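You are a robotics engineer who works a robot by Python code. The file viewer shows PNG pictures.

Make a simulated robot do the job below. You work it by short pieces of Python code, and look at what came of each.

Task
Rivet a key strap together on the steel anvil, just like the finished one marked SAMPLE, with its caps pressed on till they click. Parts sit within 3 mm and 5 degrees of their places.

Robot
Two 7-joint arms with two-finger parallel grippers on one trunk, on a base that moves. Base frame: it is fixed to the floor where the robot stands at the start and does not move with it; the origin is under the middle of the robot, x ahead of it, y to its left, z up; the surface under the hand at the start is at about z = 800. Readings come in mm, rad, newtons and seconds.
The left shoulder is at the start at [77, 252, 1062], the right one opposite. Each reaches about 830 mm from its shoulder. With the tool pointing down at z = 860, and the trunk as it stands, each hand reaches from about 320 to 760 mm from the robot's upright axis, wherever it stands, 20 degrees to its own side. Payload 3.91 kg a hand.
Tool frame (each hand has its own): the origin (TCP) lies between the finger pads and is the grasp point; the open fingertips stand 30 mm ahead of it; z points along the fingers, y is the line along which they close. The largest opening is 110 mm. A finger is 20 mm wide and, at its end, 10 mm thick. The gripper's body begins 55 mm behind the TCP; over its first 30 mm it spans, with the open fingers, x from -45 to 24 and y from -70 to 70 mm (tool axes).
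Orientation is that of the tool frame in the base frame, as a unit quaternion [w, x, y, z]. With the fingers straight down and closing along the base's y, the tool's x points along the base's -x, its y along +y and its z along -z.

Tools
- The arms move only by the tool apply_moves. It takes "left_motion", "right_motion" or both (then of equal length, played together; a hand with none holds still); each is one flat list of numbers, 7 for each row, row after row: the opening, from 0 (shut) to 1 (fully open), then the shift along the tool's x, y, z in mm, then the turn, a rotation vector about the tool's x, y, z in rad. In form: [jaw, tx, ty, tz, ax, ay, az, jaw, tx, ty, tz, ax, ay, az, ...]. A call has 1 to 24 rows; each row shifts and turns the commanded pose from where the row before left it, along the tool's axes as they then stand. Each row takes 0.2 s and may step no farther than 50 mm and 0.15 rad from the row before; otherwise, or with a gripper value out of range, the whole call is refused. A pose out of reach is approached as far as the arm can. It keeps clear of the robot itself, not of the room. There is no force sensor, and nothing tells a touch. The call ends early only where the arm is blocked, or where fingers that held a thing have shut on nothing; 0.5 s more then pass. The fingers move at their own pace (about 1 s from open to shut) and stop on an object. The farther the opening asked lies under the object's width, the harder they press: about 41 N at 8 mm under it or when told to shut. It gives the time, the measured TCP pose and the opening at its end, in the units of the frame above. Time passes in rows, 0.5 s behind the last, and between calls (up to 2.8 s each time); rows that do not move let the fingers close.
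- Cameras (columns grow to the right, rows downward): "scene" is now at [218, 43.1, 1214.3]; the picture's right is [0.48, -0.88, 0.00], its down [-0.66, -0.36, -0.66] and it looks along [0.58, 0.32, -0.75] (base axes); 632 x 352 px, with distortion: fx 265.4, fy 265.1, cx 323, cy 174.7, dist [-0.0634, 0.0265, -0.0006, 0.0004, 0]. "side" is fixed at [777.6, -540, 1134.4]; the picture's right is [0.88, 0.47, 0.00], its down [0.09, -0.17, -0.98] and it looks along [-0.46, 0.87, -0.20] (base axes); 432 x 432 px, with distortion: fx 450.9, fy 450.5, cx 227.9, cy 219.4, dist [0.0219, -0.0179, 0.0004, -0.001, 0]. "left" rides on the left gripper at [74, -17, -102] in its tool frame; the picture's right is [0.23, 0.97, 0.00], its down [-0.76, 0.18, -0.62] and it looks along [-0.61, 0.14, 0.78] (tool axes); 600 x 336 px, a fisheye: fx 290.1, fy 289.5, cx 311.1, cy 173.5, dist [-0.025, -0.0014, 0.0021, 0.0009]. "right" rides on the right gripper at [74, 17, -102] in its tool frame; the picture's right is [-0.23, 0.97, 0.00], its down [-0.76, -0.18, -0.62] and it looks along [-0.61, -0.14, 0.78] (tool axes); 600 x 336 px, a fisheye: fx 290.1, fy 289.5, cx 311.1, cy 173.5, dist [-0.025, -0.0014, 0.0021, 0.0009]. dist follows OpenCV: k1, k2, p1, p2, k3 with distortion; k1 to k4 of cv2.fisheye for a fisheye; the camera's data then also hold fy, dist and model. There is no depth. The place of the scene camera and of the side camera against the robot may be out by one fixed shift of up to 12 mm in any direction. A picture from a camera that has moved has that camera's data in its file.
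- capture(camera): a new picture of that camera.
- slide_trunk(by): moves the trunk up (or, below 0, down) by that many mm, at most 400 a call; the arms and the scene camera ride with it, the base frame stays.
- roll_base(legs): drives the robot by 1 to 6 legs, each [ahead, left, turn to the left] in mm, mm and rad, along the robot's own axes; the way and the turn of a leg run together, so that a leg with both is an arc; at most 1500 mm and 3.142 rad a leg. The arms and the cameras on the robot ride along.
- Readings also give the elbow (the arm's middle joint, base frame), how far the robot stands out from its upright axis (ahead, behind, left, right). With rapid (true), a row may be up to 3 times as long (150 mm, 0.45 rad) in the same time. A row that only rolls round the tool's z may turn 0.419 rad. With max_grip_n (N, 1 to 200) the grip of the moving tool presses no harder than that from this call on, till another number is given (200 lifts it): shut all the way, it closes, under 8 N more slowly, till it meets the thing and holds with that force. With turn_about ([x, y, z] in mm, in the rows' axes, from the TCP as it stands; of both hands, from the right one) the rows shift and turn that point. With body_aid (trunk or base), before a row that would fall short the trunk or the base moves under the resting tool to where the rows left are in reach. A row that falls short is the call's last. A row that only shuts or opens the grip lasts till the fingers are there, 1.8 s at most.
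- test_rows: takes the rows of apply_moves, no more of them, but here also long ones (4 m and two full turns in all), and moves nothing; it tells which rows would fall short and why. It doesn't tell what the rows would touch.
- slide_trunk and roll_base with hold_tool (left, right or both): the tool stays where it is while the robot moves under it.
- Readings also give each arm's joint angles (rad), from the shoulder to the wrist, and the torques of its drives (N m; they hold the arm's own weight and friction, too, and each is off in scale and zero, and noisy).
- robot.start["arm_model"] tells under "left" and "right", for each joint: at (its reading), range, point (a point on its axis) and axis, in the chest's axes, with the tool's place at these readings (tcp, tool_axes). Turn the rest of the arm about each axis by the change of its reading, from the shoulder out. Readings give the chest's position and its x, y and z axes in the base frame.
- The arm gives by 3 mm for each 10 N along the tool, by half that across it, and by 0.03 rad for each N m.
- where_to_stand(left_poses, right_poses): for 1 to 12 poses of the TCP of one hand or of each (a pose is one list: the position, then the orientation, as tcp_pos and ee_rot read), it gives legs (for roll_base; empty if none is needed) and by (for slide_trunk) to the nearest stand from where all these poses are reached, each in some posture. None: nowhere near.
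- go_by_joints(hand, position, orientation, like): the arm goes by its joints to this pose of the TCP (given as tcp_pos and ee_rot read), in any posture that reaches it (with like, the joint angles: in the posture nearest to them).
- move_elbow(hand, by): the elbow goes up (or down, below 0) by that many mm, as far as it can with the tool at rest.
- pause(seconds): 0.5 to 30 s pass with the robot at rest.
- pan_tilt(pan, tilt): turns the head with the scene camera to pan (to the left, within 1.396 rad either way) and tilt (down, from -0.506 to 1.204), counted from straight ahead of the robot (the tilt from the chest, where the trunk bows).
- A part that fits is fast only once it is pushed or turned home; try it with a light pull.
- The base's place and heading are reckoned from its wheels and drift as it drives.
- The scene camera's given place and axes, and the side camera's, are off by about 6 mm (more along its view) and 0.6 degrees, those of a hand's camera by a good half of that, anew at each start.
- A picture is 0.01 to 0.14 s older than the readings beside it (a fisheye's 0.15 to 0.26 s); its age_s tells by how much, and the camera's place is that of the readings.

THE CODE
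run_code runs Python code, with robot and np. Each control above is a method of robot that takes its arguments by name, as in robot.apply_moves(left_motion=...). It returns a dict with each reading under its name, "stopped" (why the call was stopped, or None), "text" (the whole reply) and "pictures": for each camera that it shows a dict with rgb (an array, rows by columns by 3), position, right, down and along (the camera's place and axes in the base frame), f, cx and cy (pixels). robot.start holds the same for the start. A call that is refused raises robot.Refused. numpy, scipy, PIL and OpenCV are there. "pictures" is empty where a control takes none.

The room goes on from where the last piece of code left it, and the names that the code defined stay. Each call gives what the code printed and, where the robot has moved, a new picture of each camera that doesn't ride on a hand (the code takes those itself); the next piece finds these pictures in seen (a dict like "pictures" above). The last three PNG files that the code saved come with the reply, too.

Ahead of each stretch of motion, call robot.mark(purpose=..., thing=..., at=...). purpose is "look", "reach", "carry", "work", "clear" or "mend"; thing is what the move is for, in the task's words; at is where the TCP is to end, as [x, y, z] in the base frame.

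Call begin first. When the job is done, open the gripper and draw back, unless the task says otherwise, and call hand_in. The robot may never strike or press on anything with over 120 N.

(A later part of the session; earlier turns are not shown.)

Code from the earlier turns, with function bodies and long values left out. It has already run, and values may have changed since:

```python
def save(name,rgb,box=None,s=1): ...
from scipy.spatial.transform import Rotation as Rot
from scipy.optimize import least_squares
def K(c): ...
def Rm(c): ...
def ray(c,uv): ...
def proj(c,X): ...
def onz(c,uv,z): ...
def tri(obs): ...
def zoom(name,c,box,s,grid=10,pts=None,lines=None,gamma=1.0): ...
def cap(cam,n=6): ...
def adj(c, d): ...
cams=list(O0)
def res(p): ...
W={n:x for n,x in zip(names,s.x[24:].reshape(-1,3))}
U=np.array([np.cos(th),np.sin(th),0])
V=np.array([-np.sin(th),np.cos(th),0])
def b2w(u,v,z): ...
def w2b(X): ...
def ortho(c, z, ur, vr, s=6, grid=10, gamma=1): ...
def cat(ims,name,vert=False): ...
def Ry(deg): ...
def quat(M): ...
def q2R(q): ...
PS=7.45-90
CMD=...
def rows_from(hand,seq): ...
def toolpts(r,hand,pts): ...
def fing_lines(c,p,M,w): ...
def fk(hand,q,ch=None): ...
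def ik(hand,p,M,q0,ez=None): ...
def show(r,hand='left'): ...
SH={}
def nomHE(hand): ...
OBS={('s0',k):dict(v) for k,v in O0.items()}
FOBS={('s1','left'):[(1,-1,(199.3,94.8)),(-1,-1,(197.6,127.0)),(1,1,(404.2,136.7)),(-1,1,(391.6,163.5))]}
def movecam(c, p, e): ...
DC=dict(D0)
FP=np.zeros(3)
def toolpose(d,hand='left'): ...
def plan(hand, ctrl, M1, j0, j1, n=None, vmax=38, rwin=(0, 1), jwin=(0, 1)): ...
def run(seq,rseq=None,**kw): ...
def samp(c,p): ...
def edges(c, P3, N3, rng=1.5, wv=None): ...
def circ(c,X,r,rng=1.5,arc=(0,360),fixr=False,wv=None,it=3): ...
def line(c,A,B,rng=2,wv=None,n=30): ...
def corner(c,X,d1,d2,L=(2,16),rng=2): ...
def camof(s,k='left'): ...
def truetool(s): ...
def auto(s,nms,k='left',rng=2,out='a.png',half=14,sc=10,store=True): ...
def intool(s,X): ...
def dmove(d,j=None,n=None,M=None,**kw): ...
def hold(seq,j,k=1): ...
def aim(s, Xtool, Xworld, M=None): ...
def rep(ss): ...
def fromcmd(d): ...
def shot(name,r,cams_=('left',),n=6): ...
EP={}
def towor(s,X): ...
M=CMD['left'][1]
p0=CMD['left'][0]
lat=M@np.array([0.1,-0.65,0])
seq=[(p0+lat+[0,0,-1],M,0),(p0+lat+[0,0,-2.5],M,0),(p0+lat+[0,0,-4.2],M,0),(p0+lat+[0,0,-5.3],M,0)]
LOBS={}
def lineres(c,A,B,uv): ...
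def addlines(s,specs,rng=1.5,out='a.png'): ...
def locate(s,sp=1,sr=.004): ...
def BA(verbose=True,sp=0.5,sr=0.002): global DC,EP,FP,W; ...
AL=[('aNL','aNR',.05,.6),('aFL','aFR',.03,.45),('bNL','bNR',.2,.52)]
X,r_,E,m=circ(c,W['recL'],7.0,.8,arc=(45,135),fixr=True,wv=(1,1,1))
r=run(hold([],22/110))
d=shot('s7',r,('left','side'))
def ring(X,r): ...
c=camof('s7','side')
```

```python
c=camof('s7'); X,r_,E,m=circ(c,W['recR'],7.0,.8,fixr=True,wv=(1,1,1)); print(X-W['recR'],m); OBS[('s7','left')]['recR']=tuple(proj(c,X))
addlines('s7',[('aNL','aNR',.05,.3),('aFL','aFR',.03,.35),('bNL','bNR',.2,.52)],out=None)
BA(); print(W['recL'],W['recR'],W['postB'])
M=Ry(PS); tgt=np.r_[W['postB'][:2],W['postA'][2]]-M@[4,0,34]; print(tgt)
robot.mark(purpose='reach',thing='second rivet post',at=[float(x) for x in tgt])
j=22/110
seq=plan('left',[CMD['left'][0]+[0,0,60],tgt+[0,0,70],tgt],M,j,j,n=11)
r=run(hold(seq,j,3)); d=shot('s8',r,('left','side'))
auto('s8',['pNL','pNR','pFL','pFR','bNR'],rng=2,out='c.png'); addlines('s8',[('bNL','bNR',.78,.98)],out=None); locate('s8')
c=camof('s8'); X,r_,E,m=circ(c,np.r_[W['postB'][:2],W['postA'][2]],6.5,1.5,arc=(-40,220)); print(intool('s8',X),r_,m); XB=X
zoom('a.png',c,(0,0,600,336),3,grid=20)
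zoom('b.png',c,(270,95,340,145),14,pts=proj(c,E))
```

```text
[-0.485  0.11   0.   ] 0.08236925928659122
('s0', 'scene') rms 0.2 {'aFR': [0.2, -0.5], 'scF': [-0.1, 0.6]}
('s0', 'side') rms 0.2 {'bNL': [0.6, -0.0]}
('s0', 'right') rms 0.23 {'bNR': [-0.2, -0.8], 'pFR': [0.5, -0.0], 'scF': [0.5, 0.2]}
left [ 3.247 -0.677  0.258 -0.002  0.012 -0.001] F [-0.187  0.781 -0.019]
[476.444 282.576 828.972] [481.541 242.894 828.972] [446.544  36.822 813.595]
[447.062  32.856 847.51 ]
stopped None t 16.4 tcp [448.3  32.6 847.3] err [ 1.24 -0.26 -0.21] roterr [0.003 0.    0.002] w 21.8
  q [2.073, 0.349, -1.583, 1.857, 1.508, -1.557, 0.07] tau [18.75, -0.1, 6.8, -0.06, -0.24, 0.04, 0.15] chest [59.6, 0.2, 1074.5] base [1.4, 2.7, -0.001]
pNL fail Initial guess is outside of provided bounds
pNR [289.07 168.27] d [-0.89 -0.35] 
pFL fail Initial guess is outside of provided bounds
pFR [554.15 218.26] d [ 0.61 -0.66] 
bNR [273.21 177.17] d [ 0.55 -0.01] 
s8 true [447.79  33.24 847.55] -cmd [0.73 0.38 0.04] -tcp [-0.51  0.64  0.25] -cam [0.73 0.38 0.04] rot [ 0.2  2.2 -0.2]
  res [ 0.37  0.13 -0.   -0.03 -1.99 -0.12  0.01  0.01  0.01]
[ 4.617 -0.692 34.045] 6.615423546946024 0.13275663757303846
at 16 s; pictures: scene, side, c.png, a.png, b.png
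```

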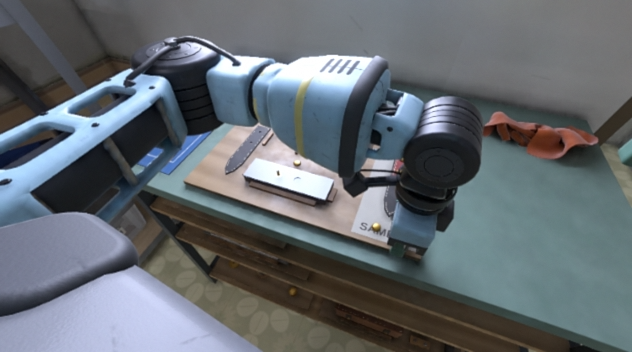

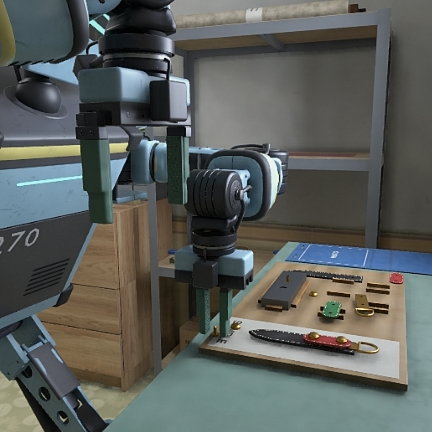

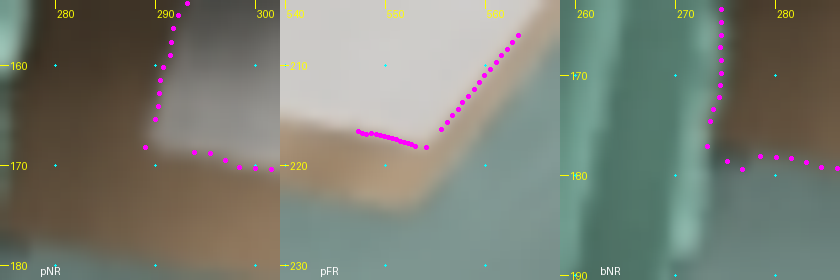

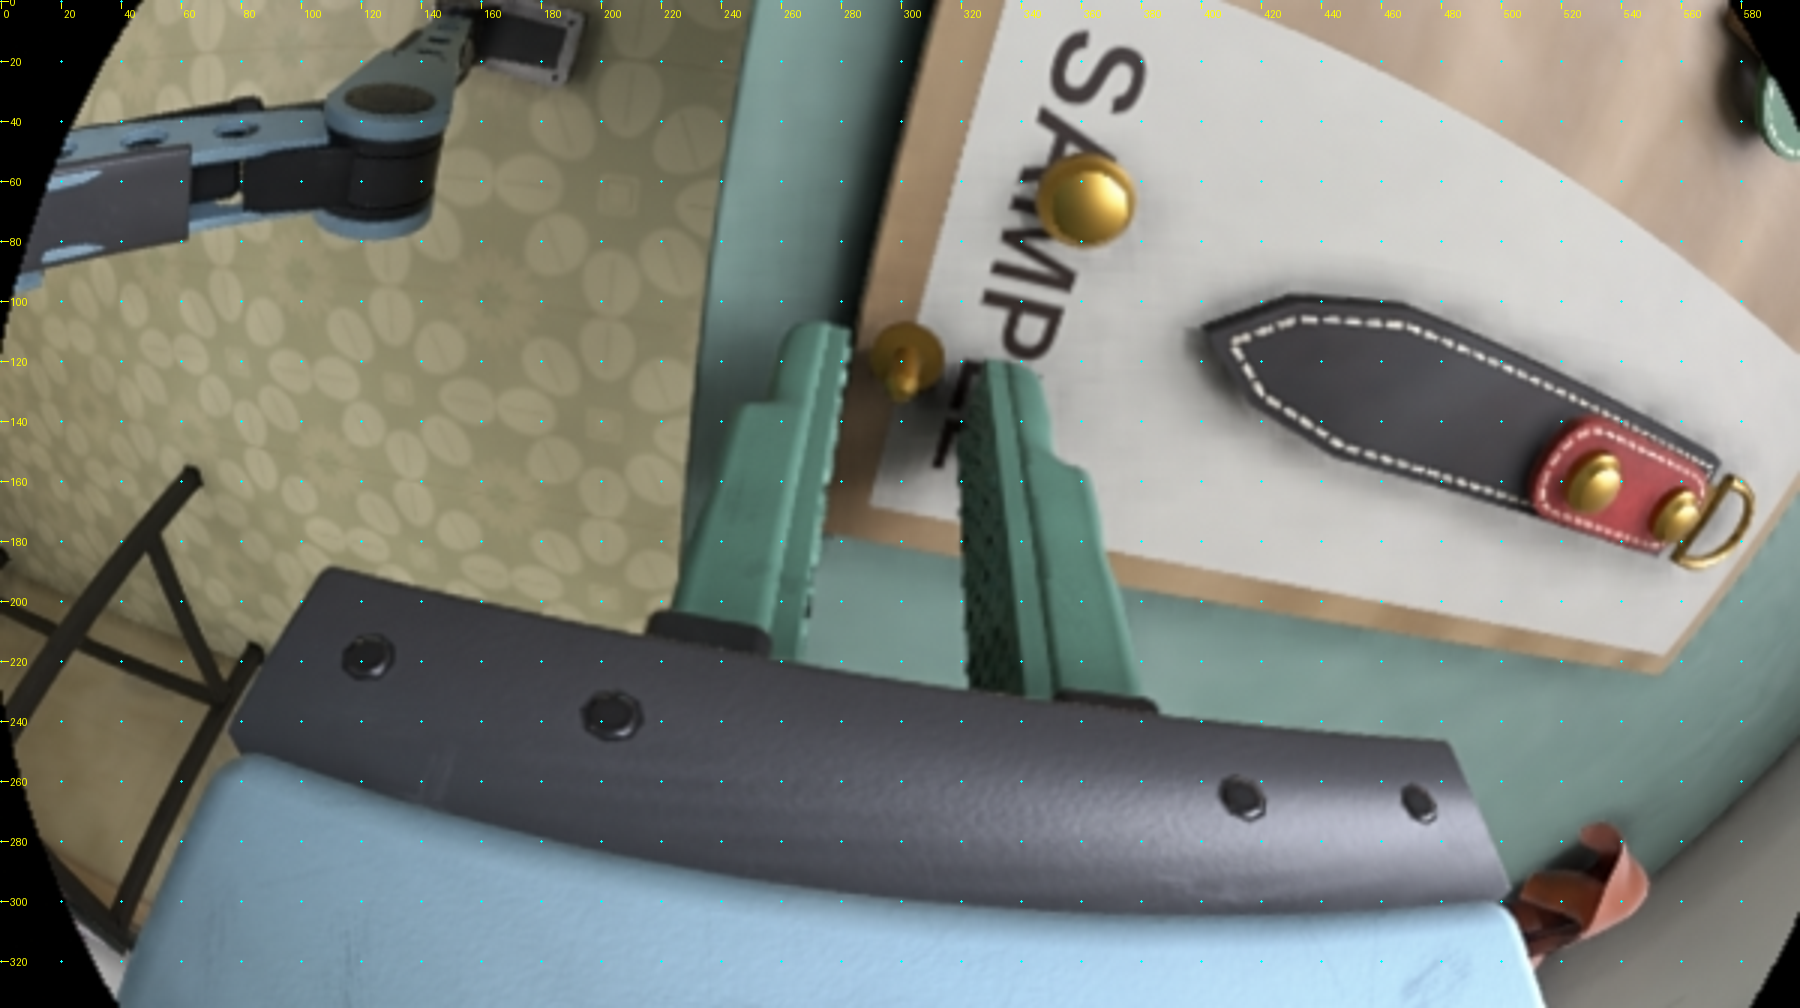

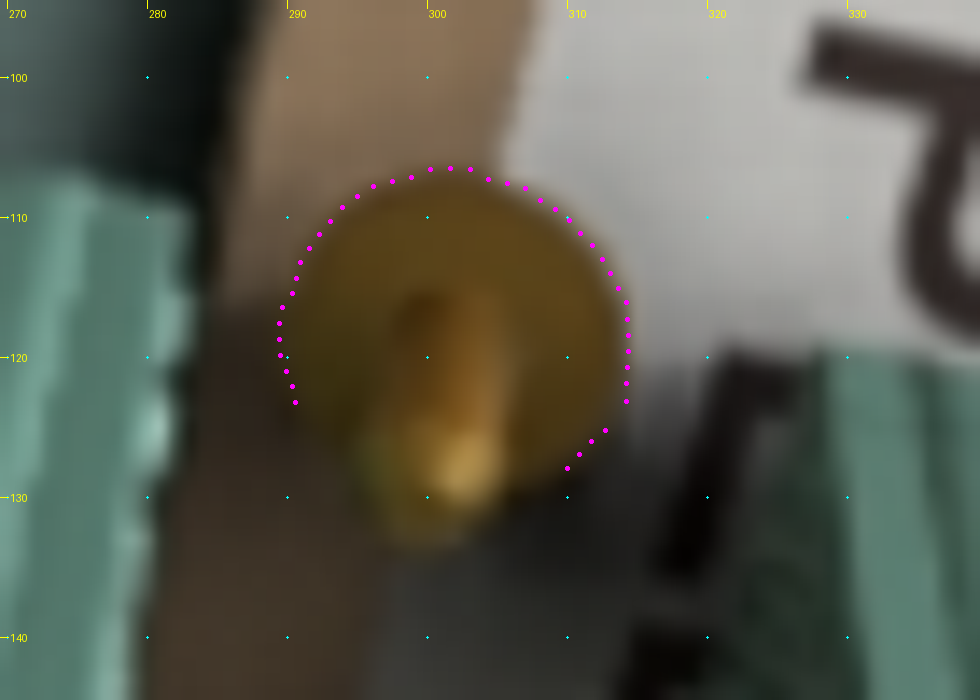

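```python
OBS[('s8','left')].pop('bNR'); OBS[('s8','left')]['postB']=tuple(proj(camof('s8'),XB))
r=run(hold([],0)); d=shot('s9',r,('left',))
if 3<r['left_gripper_width']<6:
    M=Ry(PS); tgt=W['recR']+[0,0,3]-M@[4.6,0,36]
    robot.mark(purpose='carry',thing='second rivet post',at=[float(x) for x in tgt-[0,0,5]])
    seq=plan('left',[CMD['left'][0]+[0,0,55],tgt+[0,0,35],tgt],M,0,0,n=11)
    r=run(hold(seq,0,4)); d=shot('s10',r,('left','side'))
    auto('s10',['gL','brL','brR'],rng=1.5,out='c.png'); addlines('s10',[('aNL','aNR',.25,.75),('aFL','aFR',.22,.68),('bNL','bNR',.28,.6)],out='b.png'); locate('s10')
    cat([zoom(None,SH[s_]['left'],(280,95,330,140),12,gamma=.7) for s_ in ('s5','s9','s10')],'a.png')
```

```text
stopped None t 17.6 tcp [448.3  32.7 847.3] err [ 1.24 -0.16 -0.21] roterr [0.003 0.    0.002] w 3.9
  q [2.073, 0.349, -1.583, 1.857, 1.508, -1.557, 0.07] tau [18.7, -0.33, 6.29, -0.27, -0.27, 0.11, 0.18] chest [59.6, 0.2, 1074.5] base [1.4, 2.7, -0.001]
stopped None t 20.7 tcp [482.9 238.2 868.7] err [ 0.76 -0.13  0.73] roterr [0.003 0.    0.002] w 3.9
  q [2.107, 0.895, -1.553, 1.963, 1.553, -1.576, -0.372] tau [17.13, 0.41, 6.19, -0.18, -0.29, 0.08, 0.2] chest [59.7, 0.2, 1074.0] base [1.4, 2.7, -0.001]
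gL [427.88 184.75] d [-0.91  0.04] r 2.67 med 0.06
brL [509.46 129.64] d [-0.89  0.08] r 2.78 med 0.07
brR [488.44 173.82] d [-1.09  0.04] r 2.73 med 0.05
s10 true [483.19 238.14 868.04] -cmd [ 1.05 -0.19  0.07] -tcp [ 0.29 -0.06 -0.66] -cam [ 1.05 -0.19  0.07] rot [-0.2  0.9  1. ]
  res [-0.07 -0.09 -0.03  0.02  0.1   0.07  0.03  0.07  0.1  -0.07 -0.02  0.03 -0.06 -0.04 -0.02]
at 21 s; pictures: scene, side, c.png, b.png, a.png
```

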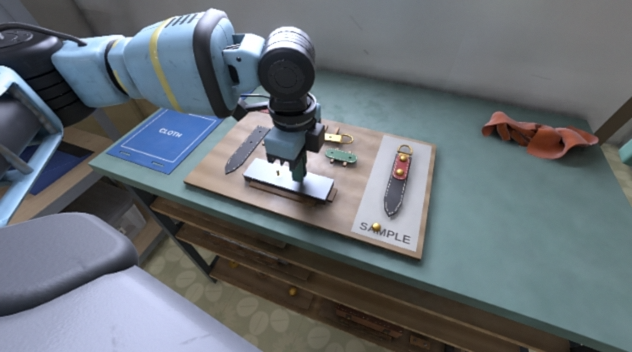

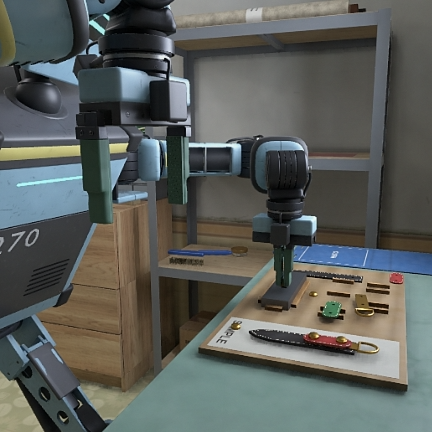

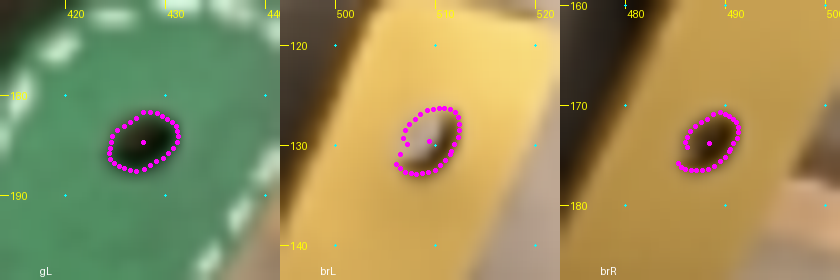

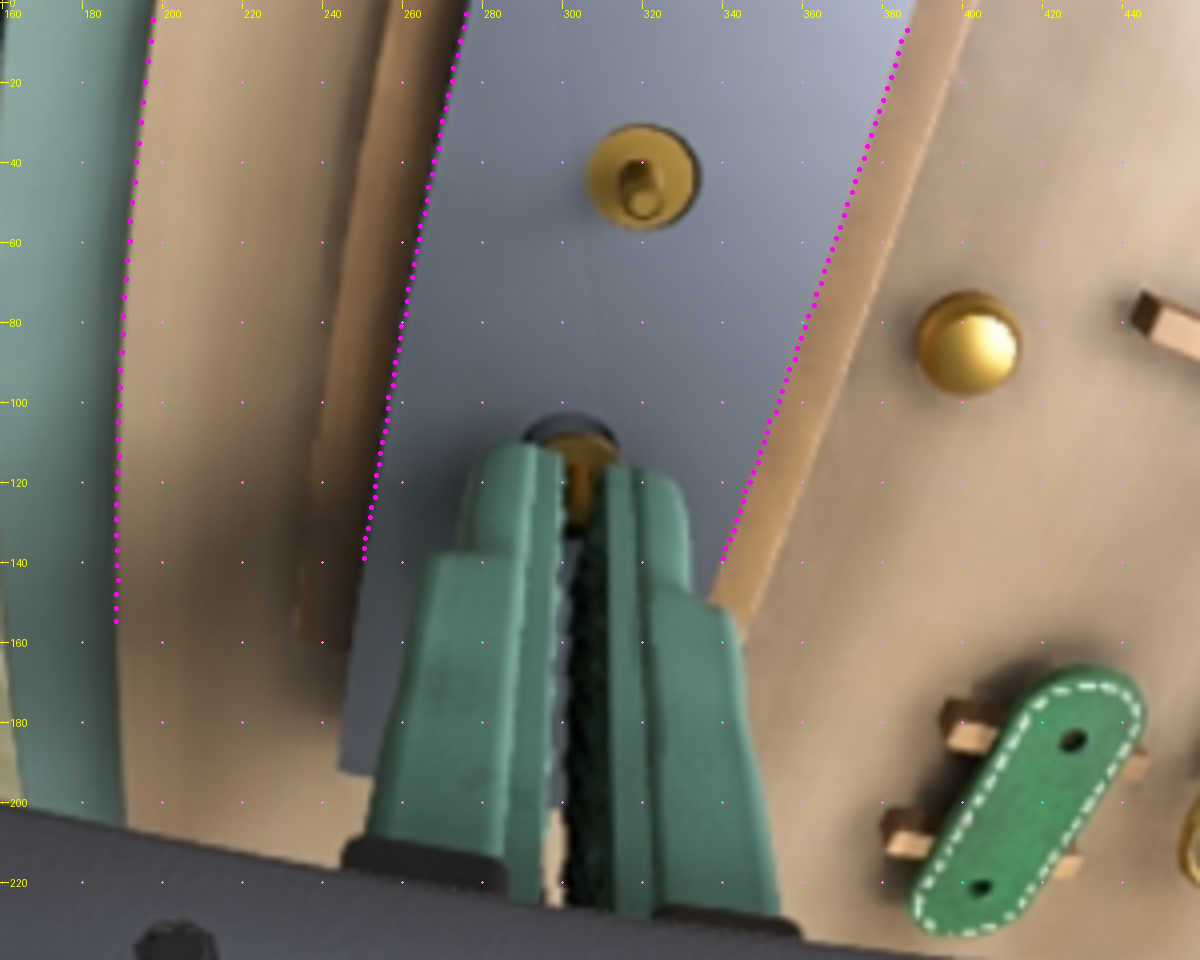

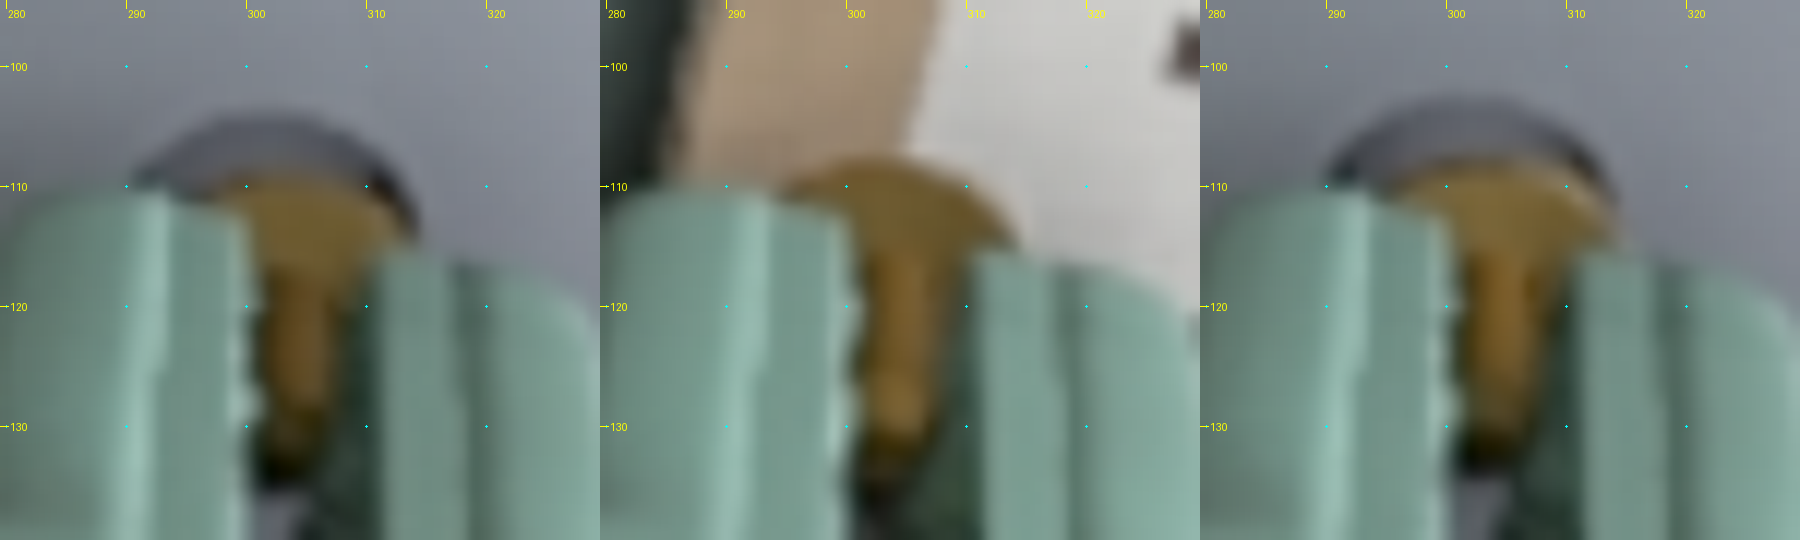

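```python
c=camof('s10'); X,r_,E,m=circ(c,W['recR'],7.0,1,arc=(30,145),fixr=True,wv=(1,1,1)); print(intool('s10',X),intool('s10',W['recR']),m)
OBS[('s10','left')]['recR']=tuple(proj(c,X))
X2,r_,E2,m=circ(c,W['recL'],7.0,.7,arc=(-70,110),fixr=True,wv=(1,1,1)); print(X2-W['recL'],m)
X3,r_,E3,m=circ(c,W['recL'],6.5,.8,wv=(-1,0,1)); print(X3-W['recL'],r_,m)
auto('s9',['pNR','pFR'],rng=2,out=None); addlines('s9',[('bNL','bNR',.78,.98)],out=None); locate('s8'); locate('s9')
X4,r_,E4,m=circ(camof('s9'),towor('s9',(4.6,0,34)),6.6,.8,arc=(35,135),fixr=True,wv=(1,1,1)); print(intool('s9',X4),m)
X4,r_,E4,m=circ(camof('s4'),towor('s4',(4,0,34)),6.6,.8,arc=(45,125),fixr=True,wv=(1,1,1)); print(intool('s4',X4),m)
zoom('a.png',c,(300,25,340,65),20,pts=list(proj(c,E2))+list(proj(c,E3)))
for s_ in SH: print(s_,(np.array(SH[s_]['r']['left_tcp_pos'])-SH[s_]['cmd'][0]).round(2),EP[s_][:3].round(2),(fk('left',SH[s_]['r']['left_joint angles'],(np.array(SH[s_]['r']['chest position']),np.array(SH[s_]['r']['chest axes']).T))[0]-SH[s_]['cmd'][0]).round(2))
```

```text
[ 4.598 -0.926 39.072] [ 4.932 -0.981 39.072] 0.0503553736086122
[ 0.03  -0.021  0.   ] 0.04605727667475579
[-0.25  -0.171  0.   ] 6.623872266230593 0.020728335218743066
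pNR [286.97 167.99] d [-2.14 -0.59] 
pFR [553.94 218.36] d [ 0.38 -0.87] 
s8 true [447.93  32.2  846.88] -cmd [ 0.87 -0.66 -0.63] -tcp [-0.37 -0.4  -0.42] -cam [ 0.87 -0.66 -0.63] rot [3.9 0.3 2.8]
  res [ 0.31 -0.32  0.06 -0.04 -0.16  0.6   0.18 -0.04 -0.22]
s9 true [447.84  33.16 847.74] -cmd [0.78 0.3  0.23] -tcp [-0.46  0.46  0.44] -cam [0.78 0.3  0.23] rot [-0.2  2.5  1.2]
  res [ 2.4   0.06 -0.   -0.03  0.11 -0.11 -0.48]
[ 4.543 -0.21  34.001] 0.07108484415178662
[ 3.738 -0.023 34.   ] 0.0518358614568073
s0 [0. 0. 0.] [ 0.37 -0.14  0.32] [ 1.82 -0.24 -1.15]
s1 [-1.2 -0.4  0.5] [-0.26  0.13 -0.12] [ 1.48  0.19 -0.76]
s2 [-0.11 -0.68 -0.4 ] [-0.15 -0.1   0.36] [ 0.28 -1.06  1.73]
s3 [0.27 0.63 0.22] [-0.09  0.3  -0.09] [-0.39 -0.47  1.05]
s4 [-0.33  0.23  0.92] [ 0.1  -0.08 -0.05] [-0.52 -0.52  1.04]
s5 [ 0.07 -1.15 -1.48] [ 0.45 -0.2  -0.81] [-0.33  1.2  -1.05]
s6 [-0.47 -0.46 -0.28] [-0.14 -0.04  0.71] [-0.42  1.15 -0.03]
s7 [-0.47 -0.36 -0.28] [-0.11  0.02 -0.31] [-0.42  1.15 -0.03]
s8 [ 1.24 -0.26 -0.21] [ 0.87 -0.66 -0.63] [0.76 0.57 0.29]
s9 [ 1.24 -0.16 -0.21] [0.78 0.3  0.23] [0.76 0.57 0.29]
s10 [ 0.76 -0.13  0.73] [ 1.05 -0.19  0.07] [0.55 0.42 0.71]
at 21 s; pictures: a.png
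```

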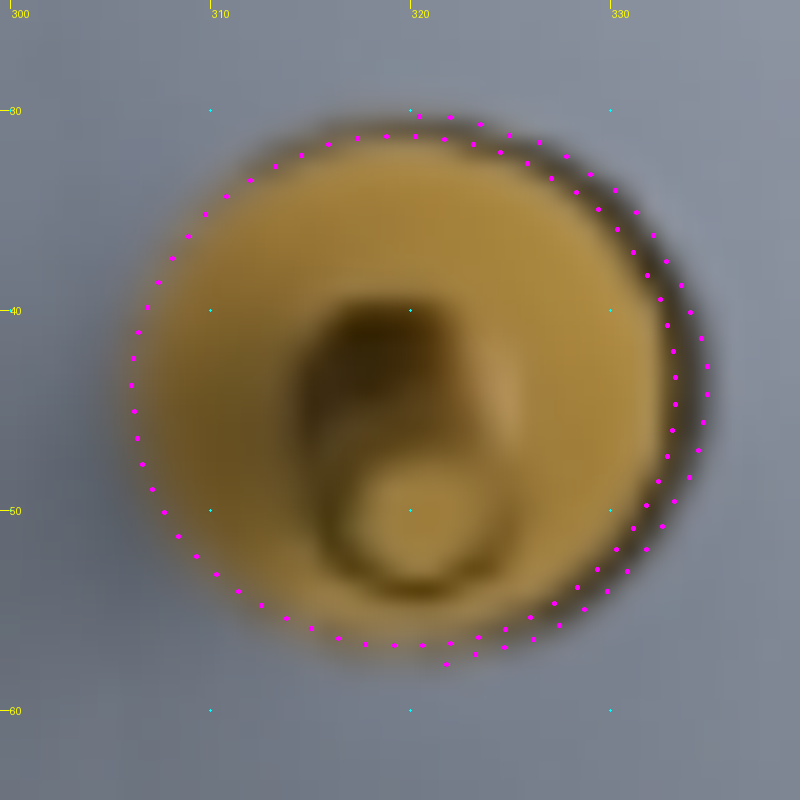

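```python
OBS.pop(('s9','left')); LOBS.pop('s9')
M=CMD['left'][1]; p0=CMD['left'][0]; lat=M@np.array([0.1,-0.55,0])
seq=[(p0+lat+[0,0,-1.2],M,0),(p0+lat+[0,0,-2.2],M,0)]
r=run(hold(seq,0,3)); d=shot('s11',r,('left',))
AR=[('aNL','aNR',.25,.75),('aFL','aFR',.22,.68),('bNL','bNR',.28,.6)]
def locR(s):
    auto(s,['gL','brL','brR'],rng=1.5,out=None); addlines(s,AR,out=None); locate(s)
    c=camof(s); X2,r_,E2,m=circ(c,W['recL'],7.0,.7,arc=(-70,110),fixr=True,wv=(1,1,1)); OBS[(s,'left')]['recL']=tuple(proj(c,X2)); locate(s)
    c=camof(s); X,r_,E,m=circ(c,W['recR'],7.0,1,arc=(35,140),fixr=True,wv=(1,1,1)); print(intool(s,X),intool(s,W['recR']),m)
locR('s11')
zoom('a.png',d['left'],(280,95,330,140),14,gamma=.7)
```

```text
stopped None t 21.8 tcp [482.9 239.1 865.5] err [ 1.32  0.74 -0.27] roterr [0.003 0.    0.002] w 3.9
  q [2.101, 0.895, -1.555, 1.962, 1.548, -1.573, -0.372] tau [17.1, -0.22, 6.63, -0.37, -0.29, 0.0, 0.16] chest [59.7, 0.2, 1074.0] base [1.4, 2.7, -0.001]
gL [428.67 187.36] d [-1.21 -0.44] r 2.77 med 0.10
brL [510.93 131.65] d [-1.28 -0.16] r 2.78 med 0.07
brR [489.71 176.06] d [-1.27 -0.23] r 2.64 med 0.09
Traceback (most recent call last):
  File "code27", line 11, in <module>
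    locR('s11')
    ~~~~^^^^^^^
  File "code27", line 8, in locR
    auto(s,['gL','brL','brR'],rng=1.5,out=None); addlines(s,AR,out=None); locate(s)
                                                 ~~~~~~~~^^^^^^^^^^^^^^^
  File "code22", line 9, in addlines
    p,d_,E=line(c,A,B,rng,n=50); t=(E-p)@d_
           ~~~~^^^^^^^^^^^^^^^^
  File "code15", line 26, in line
    s=least_squares(lambda p:p[0]+p[1]*x-y,[np.median(y),0],loss='cauchy',f_scale=.15)
ValueError: Initial guess is outside of provided bounds
at 22 s; pictures: scene, side
```

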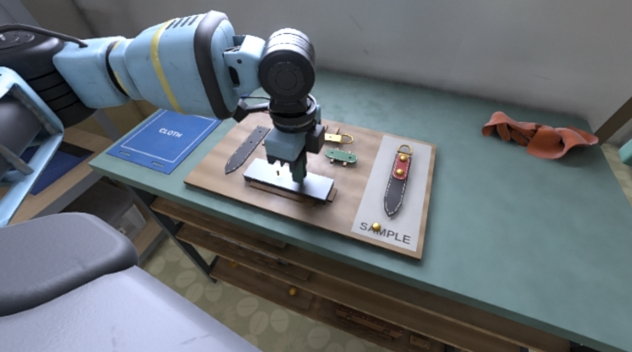

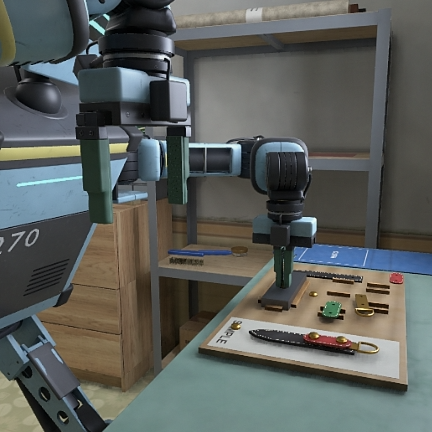

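```python
def locR(s,rim=True):
    auto(s,['gL','brL','brR'],rng=1.8,out=None); LOBS.pop(s,None); locate(s); addlines(s,AR,out=None); locate(s)
    c=camof(s); X2,r_,E2,m=circ(c,W['recL'],7.0,.7,arc=(-70,110),fixr=True,wv=(1,1,1)); OBS[(s,'left')]['recL']=tuple(proj(c,X2)); locate(s)
    if rim: c=camof(s); X,r_,E,m=circ(c,W['recR'],7.0,1,arc=(35,140),fixr=True,wv=(1,1,1)); print(intool(s,X),intool(s,W['recR']),m)
locR('s11')
zoom('a.png',d['left'],(280,95,330,140),14,gamma=.7)
```

```text
gL [428.67 187.35] d [-1.21 -0.44] r 2.77 med 0.10
brL [510.93 131.65] d [-1.28 -0.16] r 2.78 med 0.07
brR [489.72 176.06] d [-1.26 -0.23] r 2.64 med 0.09
s11 true [483.02 238.61 865.44] -cmd [ 1.44  0.25 -0.33] -tcp [ 0.12 -0.49 -0.06] -cam [ 1.44  0.25 -0.33] rot [ 0.7 -0.7 -0.8]
  res [ 0.05 -0.08 -0.04  0.04  0.01  0.03]
s11 true [483.23 238.33 865.45] -cmd [ 1.65 -0.03 -0.32] -tcp [ 0.33 -0.77 -0.05] -cam [ 1.65 -0.03 -0.32] rot [0.5 0.4 0.9]
  res [-0.03 -0.17  0.03  0.06  0.    0.08  0.    0.08  0.14 -0.1  -0.02  0.04 -0.03 -0.04 -0.04]
s11 true [483.25 238.24 865.46] -cmd [ 1.67 -0.12 -0.32] -tcp [ 0.35 -0.86 -0.04] -cam [ 1.67 -0.12 -0.32] rot [0.6 0.4 1.4]
  res [-0.03 -0.2   0.05  0.05  0.01  0.07 -0.1   0.01  0.04  0.09  0.12 -0.06 -0.01  0.03 -0.   -0.04 -0.08]
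[ 4.522 -0.856 36.487] [ 4.811 -1.071 36.487] 0.06553228704122604
at 22 s; pictures: a.png
```

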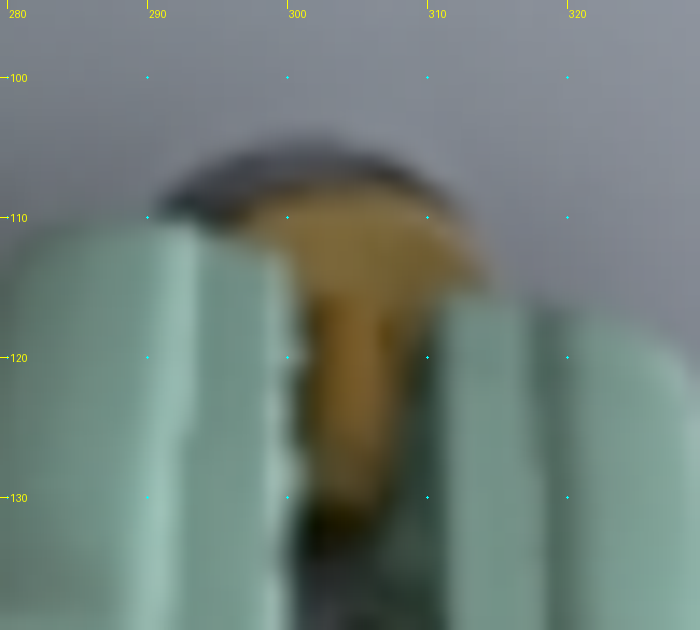

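```python
M=CMD['left'][1]; p0=CMD['left'][0]; lat=M@np.array([0.05,-0.6,0])
r=run(hold([(p0+lat,M,0)],0,4)); d=shot('s12',r,('left',))
locR('s12')
zoom('a.png',d['left'],(280,95,330,140),14,gamma=.7)
```

```text
stopped None t 22.9 tcp [481.3 238.4 865.3] err [ 0.32  0.07 -0.47] roterr [0.003 0.    0.002] w 3.9
  q [2.101, 0.899, -1.553, 1.969, 1.548, -1.573, -0.37] tau [16.62, 0.11, 6.24, -0.51, -0.27, 0.05, 0.21] chest [59.7, 0.2, 1074.0] base [1.4, 2.7, -0.001]
gL [429.68 188.14] d [-0.55 -0.82] r 2.70 med 0.07
brL [511.61 132.78] d [-0.57 -0.6 ] r 2.91 med 0.05
brR [490.38 176.98] d [-0.5  -0.72] r 2.69 med 0.07
s12 true [481.79 238.87 865.47] -cmd [ 0.81  0.54 -0.3 ] -tcp [0.49 0.47 0.17] -cam [ 0.81  0.54 -0.3 ] rot [ 0.9 -0.2  0.1]
  res [ 0.03 -0.04 -0.02  0.04  0.01 -0.01]
s12 true [481.81 238.8  865.53] -cmd [ 0.83  0.47 -0.25] -tcp [0.51 0.4  0.23] -cam [ 0.83  0.47 -0.25] rot [0.4 0.2 0.8]
  res [ 0.02 -0.09  0.02  0.08  0.01  0.01  0.08  0.06  0.04 -0.09 -0.04  0.01 -0.05 -0.04 -0.02]
s12 true [481.85 238.65 865.53] -cmd [ 0.87  0.31 -0.24] -tcp [0.55 0.25 0.23] -cam [ 0.87  0.31 -0.24] rot [0.8 0.5 1.6]
  res [ 0.03 -0.14  0.06  0.06  0.02  0.   -0.09  0.04  0.14  0.07  0.01 -0.04 -0.03 -0.01  0.   -0.04 -0.07]
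[ 3.99   0.394 36.564] [ 4.221  0.264 36.564] 0.09232448910247637
at 23 s; pictures: scene, side, a.png
```

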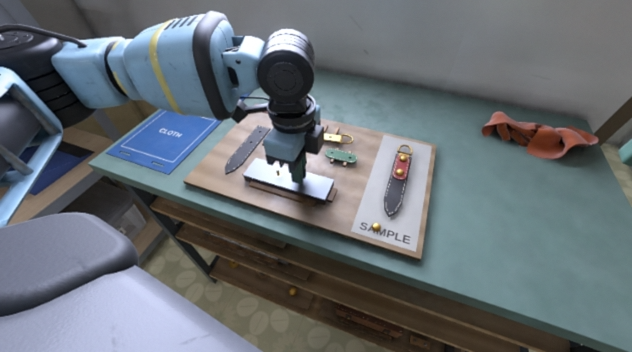

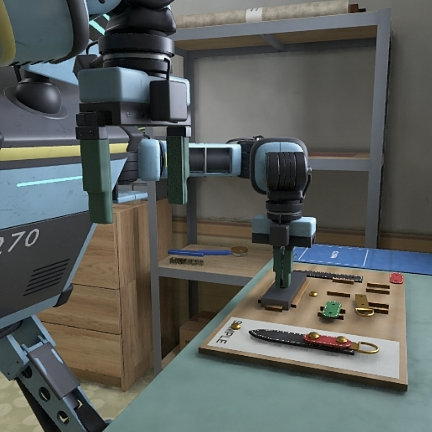

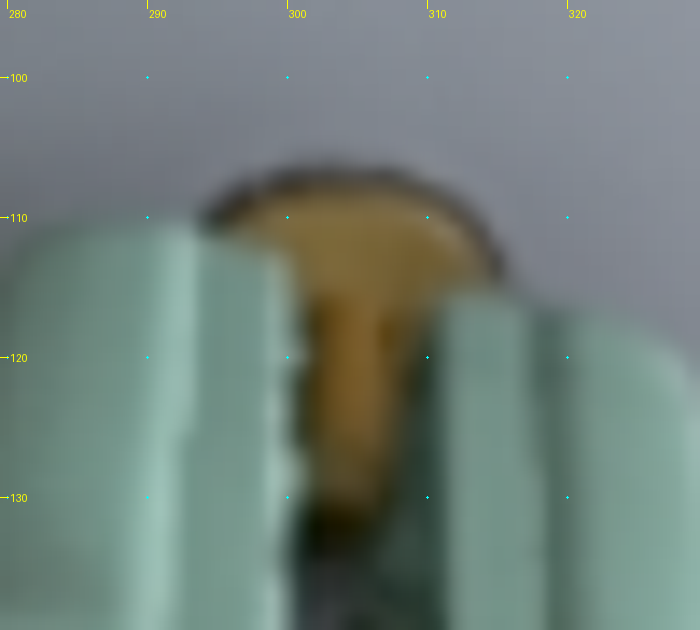

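```python
M=CMD['left'][1]; p0=CMD['left'][0]; lat=M@np.array([-0.25,0.3,0])
r=run(hold([(p0+lat+[0,0,-1.3],M,0),(p0+lat+[0,0,-2.7],M,0)],0,3)); d=shot('s13',r,('left',))
locR('s13')
zoom('a.png',d['left'],(280,95,330,140),14,gamma=.7)
```

```text
stopped None t 24.0 tcp [482.3 238.2 862.9] err [ 0.99  0.08 -0.17] roterr [0.003 0.    0.002] w 3.9
  q [2.096, 0.897, -1.555, 1.969, 1.545, -1.569, -0.37] tau [16.93, -0.32, 6.4, -0.09, -0.25, 0.02, 0.19] chest [59.7, 0.2, 1074.0] base [1.4, 2.7, -0.001]
gL [430.6  189.97] d [-0.8  -0.54] r 2.60 med 0.10
brL [513.26 134.36] d [-0.76 -0.63] r 2.77 med 0.07
brR [491.73 178.53] d [-0.86 -0.45] r 2.53 med 0.08
s13 true [481.89 238.7  863.16] -cmd [0.58 0.58 0.09] -tcp [-0.41  0.5   0.26] -cam [0.58 0.58 0.09] rot [-0.3 -0.7  0.4]
  res [ 0.07 -0.03  0.01 -0.06 -0.05  0.1 ]
s13 true [481.81 238.67 863.41] -cmd [0.5  0.55 0.33] -tcp [-0.49  0.47  0.51] -cam [0.5  0.55 0.33] rot [-0.2  0.3  0.9]
  res [ 0.1  -0.08  0.   -0.01 -0.05  0.12  0.05  0.04  0.03 -0.05 -0.02  0.   -0.06 -0.03 -0.  ]
s13 true [481.83 238.61 863.41] -cmd [0.52 0.49 0.34] -tcp [-0.47  0.41  0.51] -cam [0.52 0.49 0.34] rot [-0.   0.5  1.2]
  res [ 0.1  -0.1   0.02 -0.02 -0.04  0.12 -0.03  0.02  0.08  0.04  0.01 -0.03 -0.02 -0.01 -0.04 -0.03 -0.02]
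[ 4.228  0.264 34.438] [ 4.28   0.29  34.438] 0.06644666021004753
at 24 s; pictures: scene, side, a.png
```

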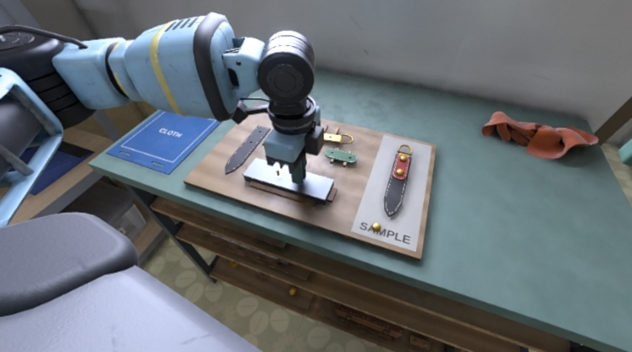

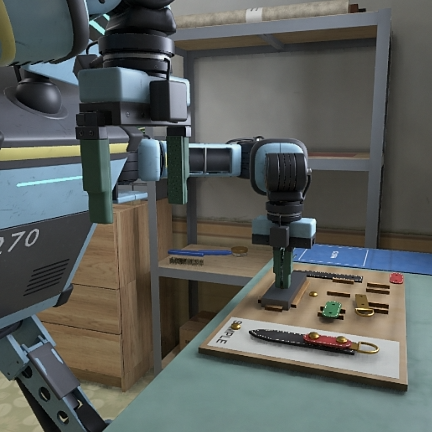

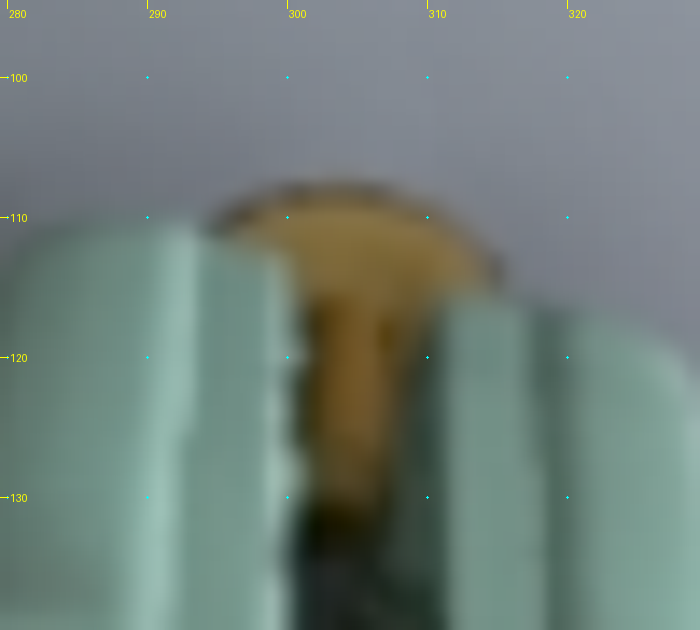

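```python
robot.mark(purpose='clear',thing='second rivet post',at=[float(x) for x in CMD['left'][0]])
r=run(hold([],24/110)); d=shot('s14',r,('left','side'))
AR=[('aNL','aNR',.25,.55),('aFL','aFR',.22,.58),('bNL','bNR',.28,.6)]
locR('s14',False); c=camof('s14')
POST={}
for n in ('recL','recR'):
    X3,r_,E3,m=circ(c,W[n],6.5,.8,arc=(-50,230),wv=(-1,0,1)); POST[n]=X3; print(n,X3-W[n],r_,m)
lines=[proj(c,ring(POST[n]+[0,0,h],rr)) for n in POST for h,rr in ((14,1.6),)]+[proj(c,ring(W[n],7)) for n in POST]
cat([zoom(None,c,(280,25,345,145),10,gamma=.7),zoom(None,c,(280,25,345,145),10,gamma=.7,lines=lines)],'a.png')
c=camof('s14','side')
zoom('b.png',c,(262,260,312,300),18,gamma=.7)
BA()
AC=np.mean([W[n] for n in ['aFL','aFR','aNL','aNR']],axis=0)
for n in ['recL','recR','sIn','sEnd','sTip','brL','brR','redL','redR','gL','bNL','bNR','pNL','aFL','aFR','aNL','aNR']: print(n,W[n],w2b(W[n]))
cat([ortho(camof(s_),819,(50,150),(80,150),8) for s_ in ('s1','s7')],'c.png')
```

```text
stopped None t 24.6 tcp [482.3 238.2 862.9] err [ 0.99  0.08 -0.17] roterr [0.003 0.    0.002] w 24.0
  q [2.096, 0.897, -1.555, 1.969, 1.545, -1.569, -0.37] tau [16.74, -0.13, 6.27, -0.42, -0.31, 0.07, 0.15] chest [59.7, 0.2, 1074.0] base [1.4, 2.7, -0.001]
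gL [430.6  189.95] d [-0.82 -0.52] r 2.62 med 0.12
brL [513.22 134.31] d [-0.83 -0.62] r 2.77 med 0.08
brR [491.7  178.44] d [-0.97 -0.39] r 2.56 med 0.09
s14 true [481.85 238.73 863.19] -cmd [0.55 0.6  0.11] -tcp [-0.45  0.53  0.29] -cam [0.55 0.6  0.11] rot [-0.2 -1.1  0.2]
  res [ 0.06 -0.04  0.   -0.07 -0.05  0.13]
s14 true [481.77 238.74 863.41] -cmd [0.46 0.62 0.34] -tcp [-0.53  0.54  0.51] -cam [0.46 0.62 0.34] rot [-0.5 -0.2  0.5]
  res [ 0.1  -0.09  0.02 -0.   -0.04  0.15  0.07  0.08  0.08 -0.07 -0.05 -0.04 -0.11 -0.05  0.  ]
s14 true [481.81 238.62 863.42] -cmd [0.51 0.5  0.35] -tcp [-0.49  0.42  0.52] -cam [0.51 0.5  0.35] rot [-0.3  0.2  1.1]
  res [ 0.1  -0.13  0.05 -0.02 -0.02  0.15 -0.02  0.04  0.1   0.08  0.06 -0.05 -0.06 -0.07 -0.06 -0.05 -0.04]
recL [-0.288 -0.107  0.   ] 6.616885473728116 0.014875174002980884
recR [-0.148 -0.031  0.   ] 6.621370364701248 0.02789676254882778
('s0', 'scene') rms 0.2 {'aFR': [0.2, -0.6], 'scF': [-0.1, 0.6]}
('s0', 'side') rms 0.2 {'bNL': [0.6, -0.0]}
('s0', 'left') rms 0.2 {'postB': [0.5, 0.0]}
('s0', 'right') rms 0.22 {'bNR': [-0.2, -0.7]}
left [ 3.294 -0.671  0.255 -0.001  0.012 -0.001] F [-0.184  0.782 -0.018]
recL [476.092 282.558 829.12 ] [  0.047  19.703 829.12 ]
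recR [481.17  242.829 829.123] [ -0.069 -20.349 829.123]
sIn [537.576 401.678 816.398] [ 76.458 129.845 816.398]
sEnd [577.234 406.953 816.397] [116.465 129.934 816.397]
sTip [437.661 389.673 814.165] [-24.171 130.896 814.165]
brL [619.09  286.701 821.699] [142.375   5.269 821.699]
brR [630.089 248.258 821.786] [148.297 -34.275 821.786]
redL [657.576 472.972 815.238] [204.689 184.978 815.238]
redR [662.255 433.256 815.241] [204.178 144.99  815.241]
gL [584.76  221.135 822.673] [ 99.834 -55.292 822.673]
bNL [383.672 457.334 810.988] [-68.931 204.987 810.988]
bNR [442.493  -8.56  811.018] [ -71.014 -264.601  811.018]
pNL [436.905 111.398 811.595] [ -61.001 -144.931  811.595]
aFL [492.925 350.489 829.118] [ 25.546  84.877 829.118]
aFR [514.226 181.734 829.116] [ 24.787 -85.214 829.116]
aNL [442.851 344.455 829.086] [-24.887  85.387 829.086]
aNR [464.396 175.384 829.109] [-25.446 -85.05  829.109]
at 25 s; pictures: scene, side, a.png, b.png, c.png
```

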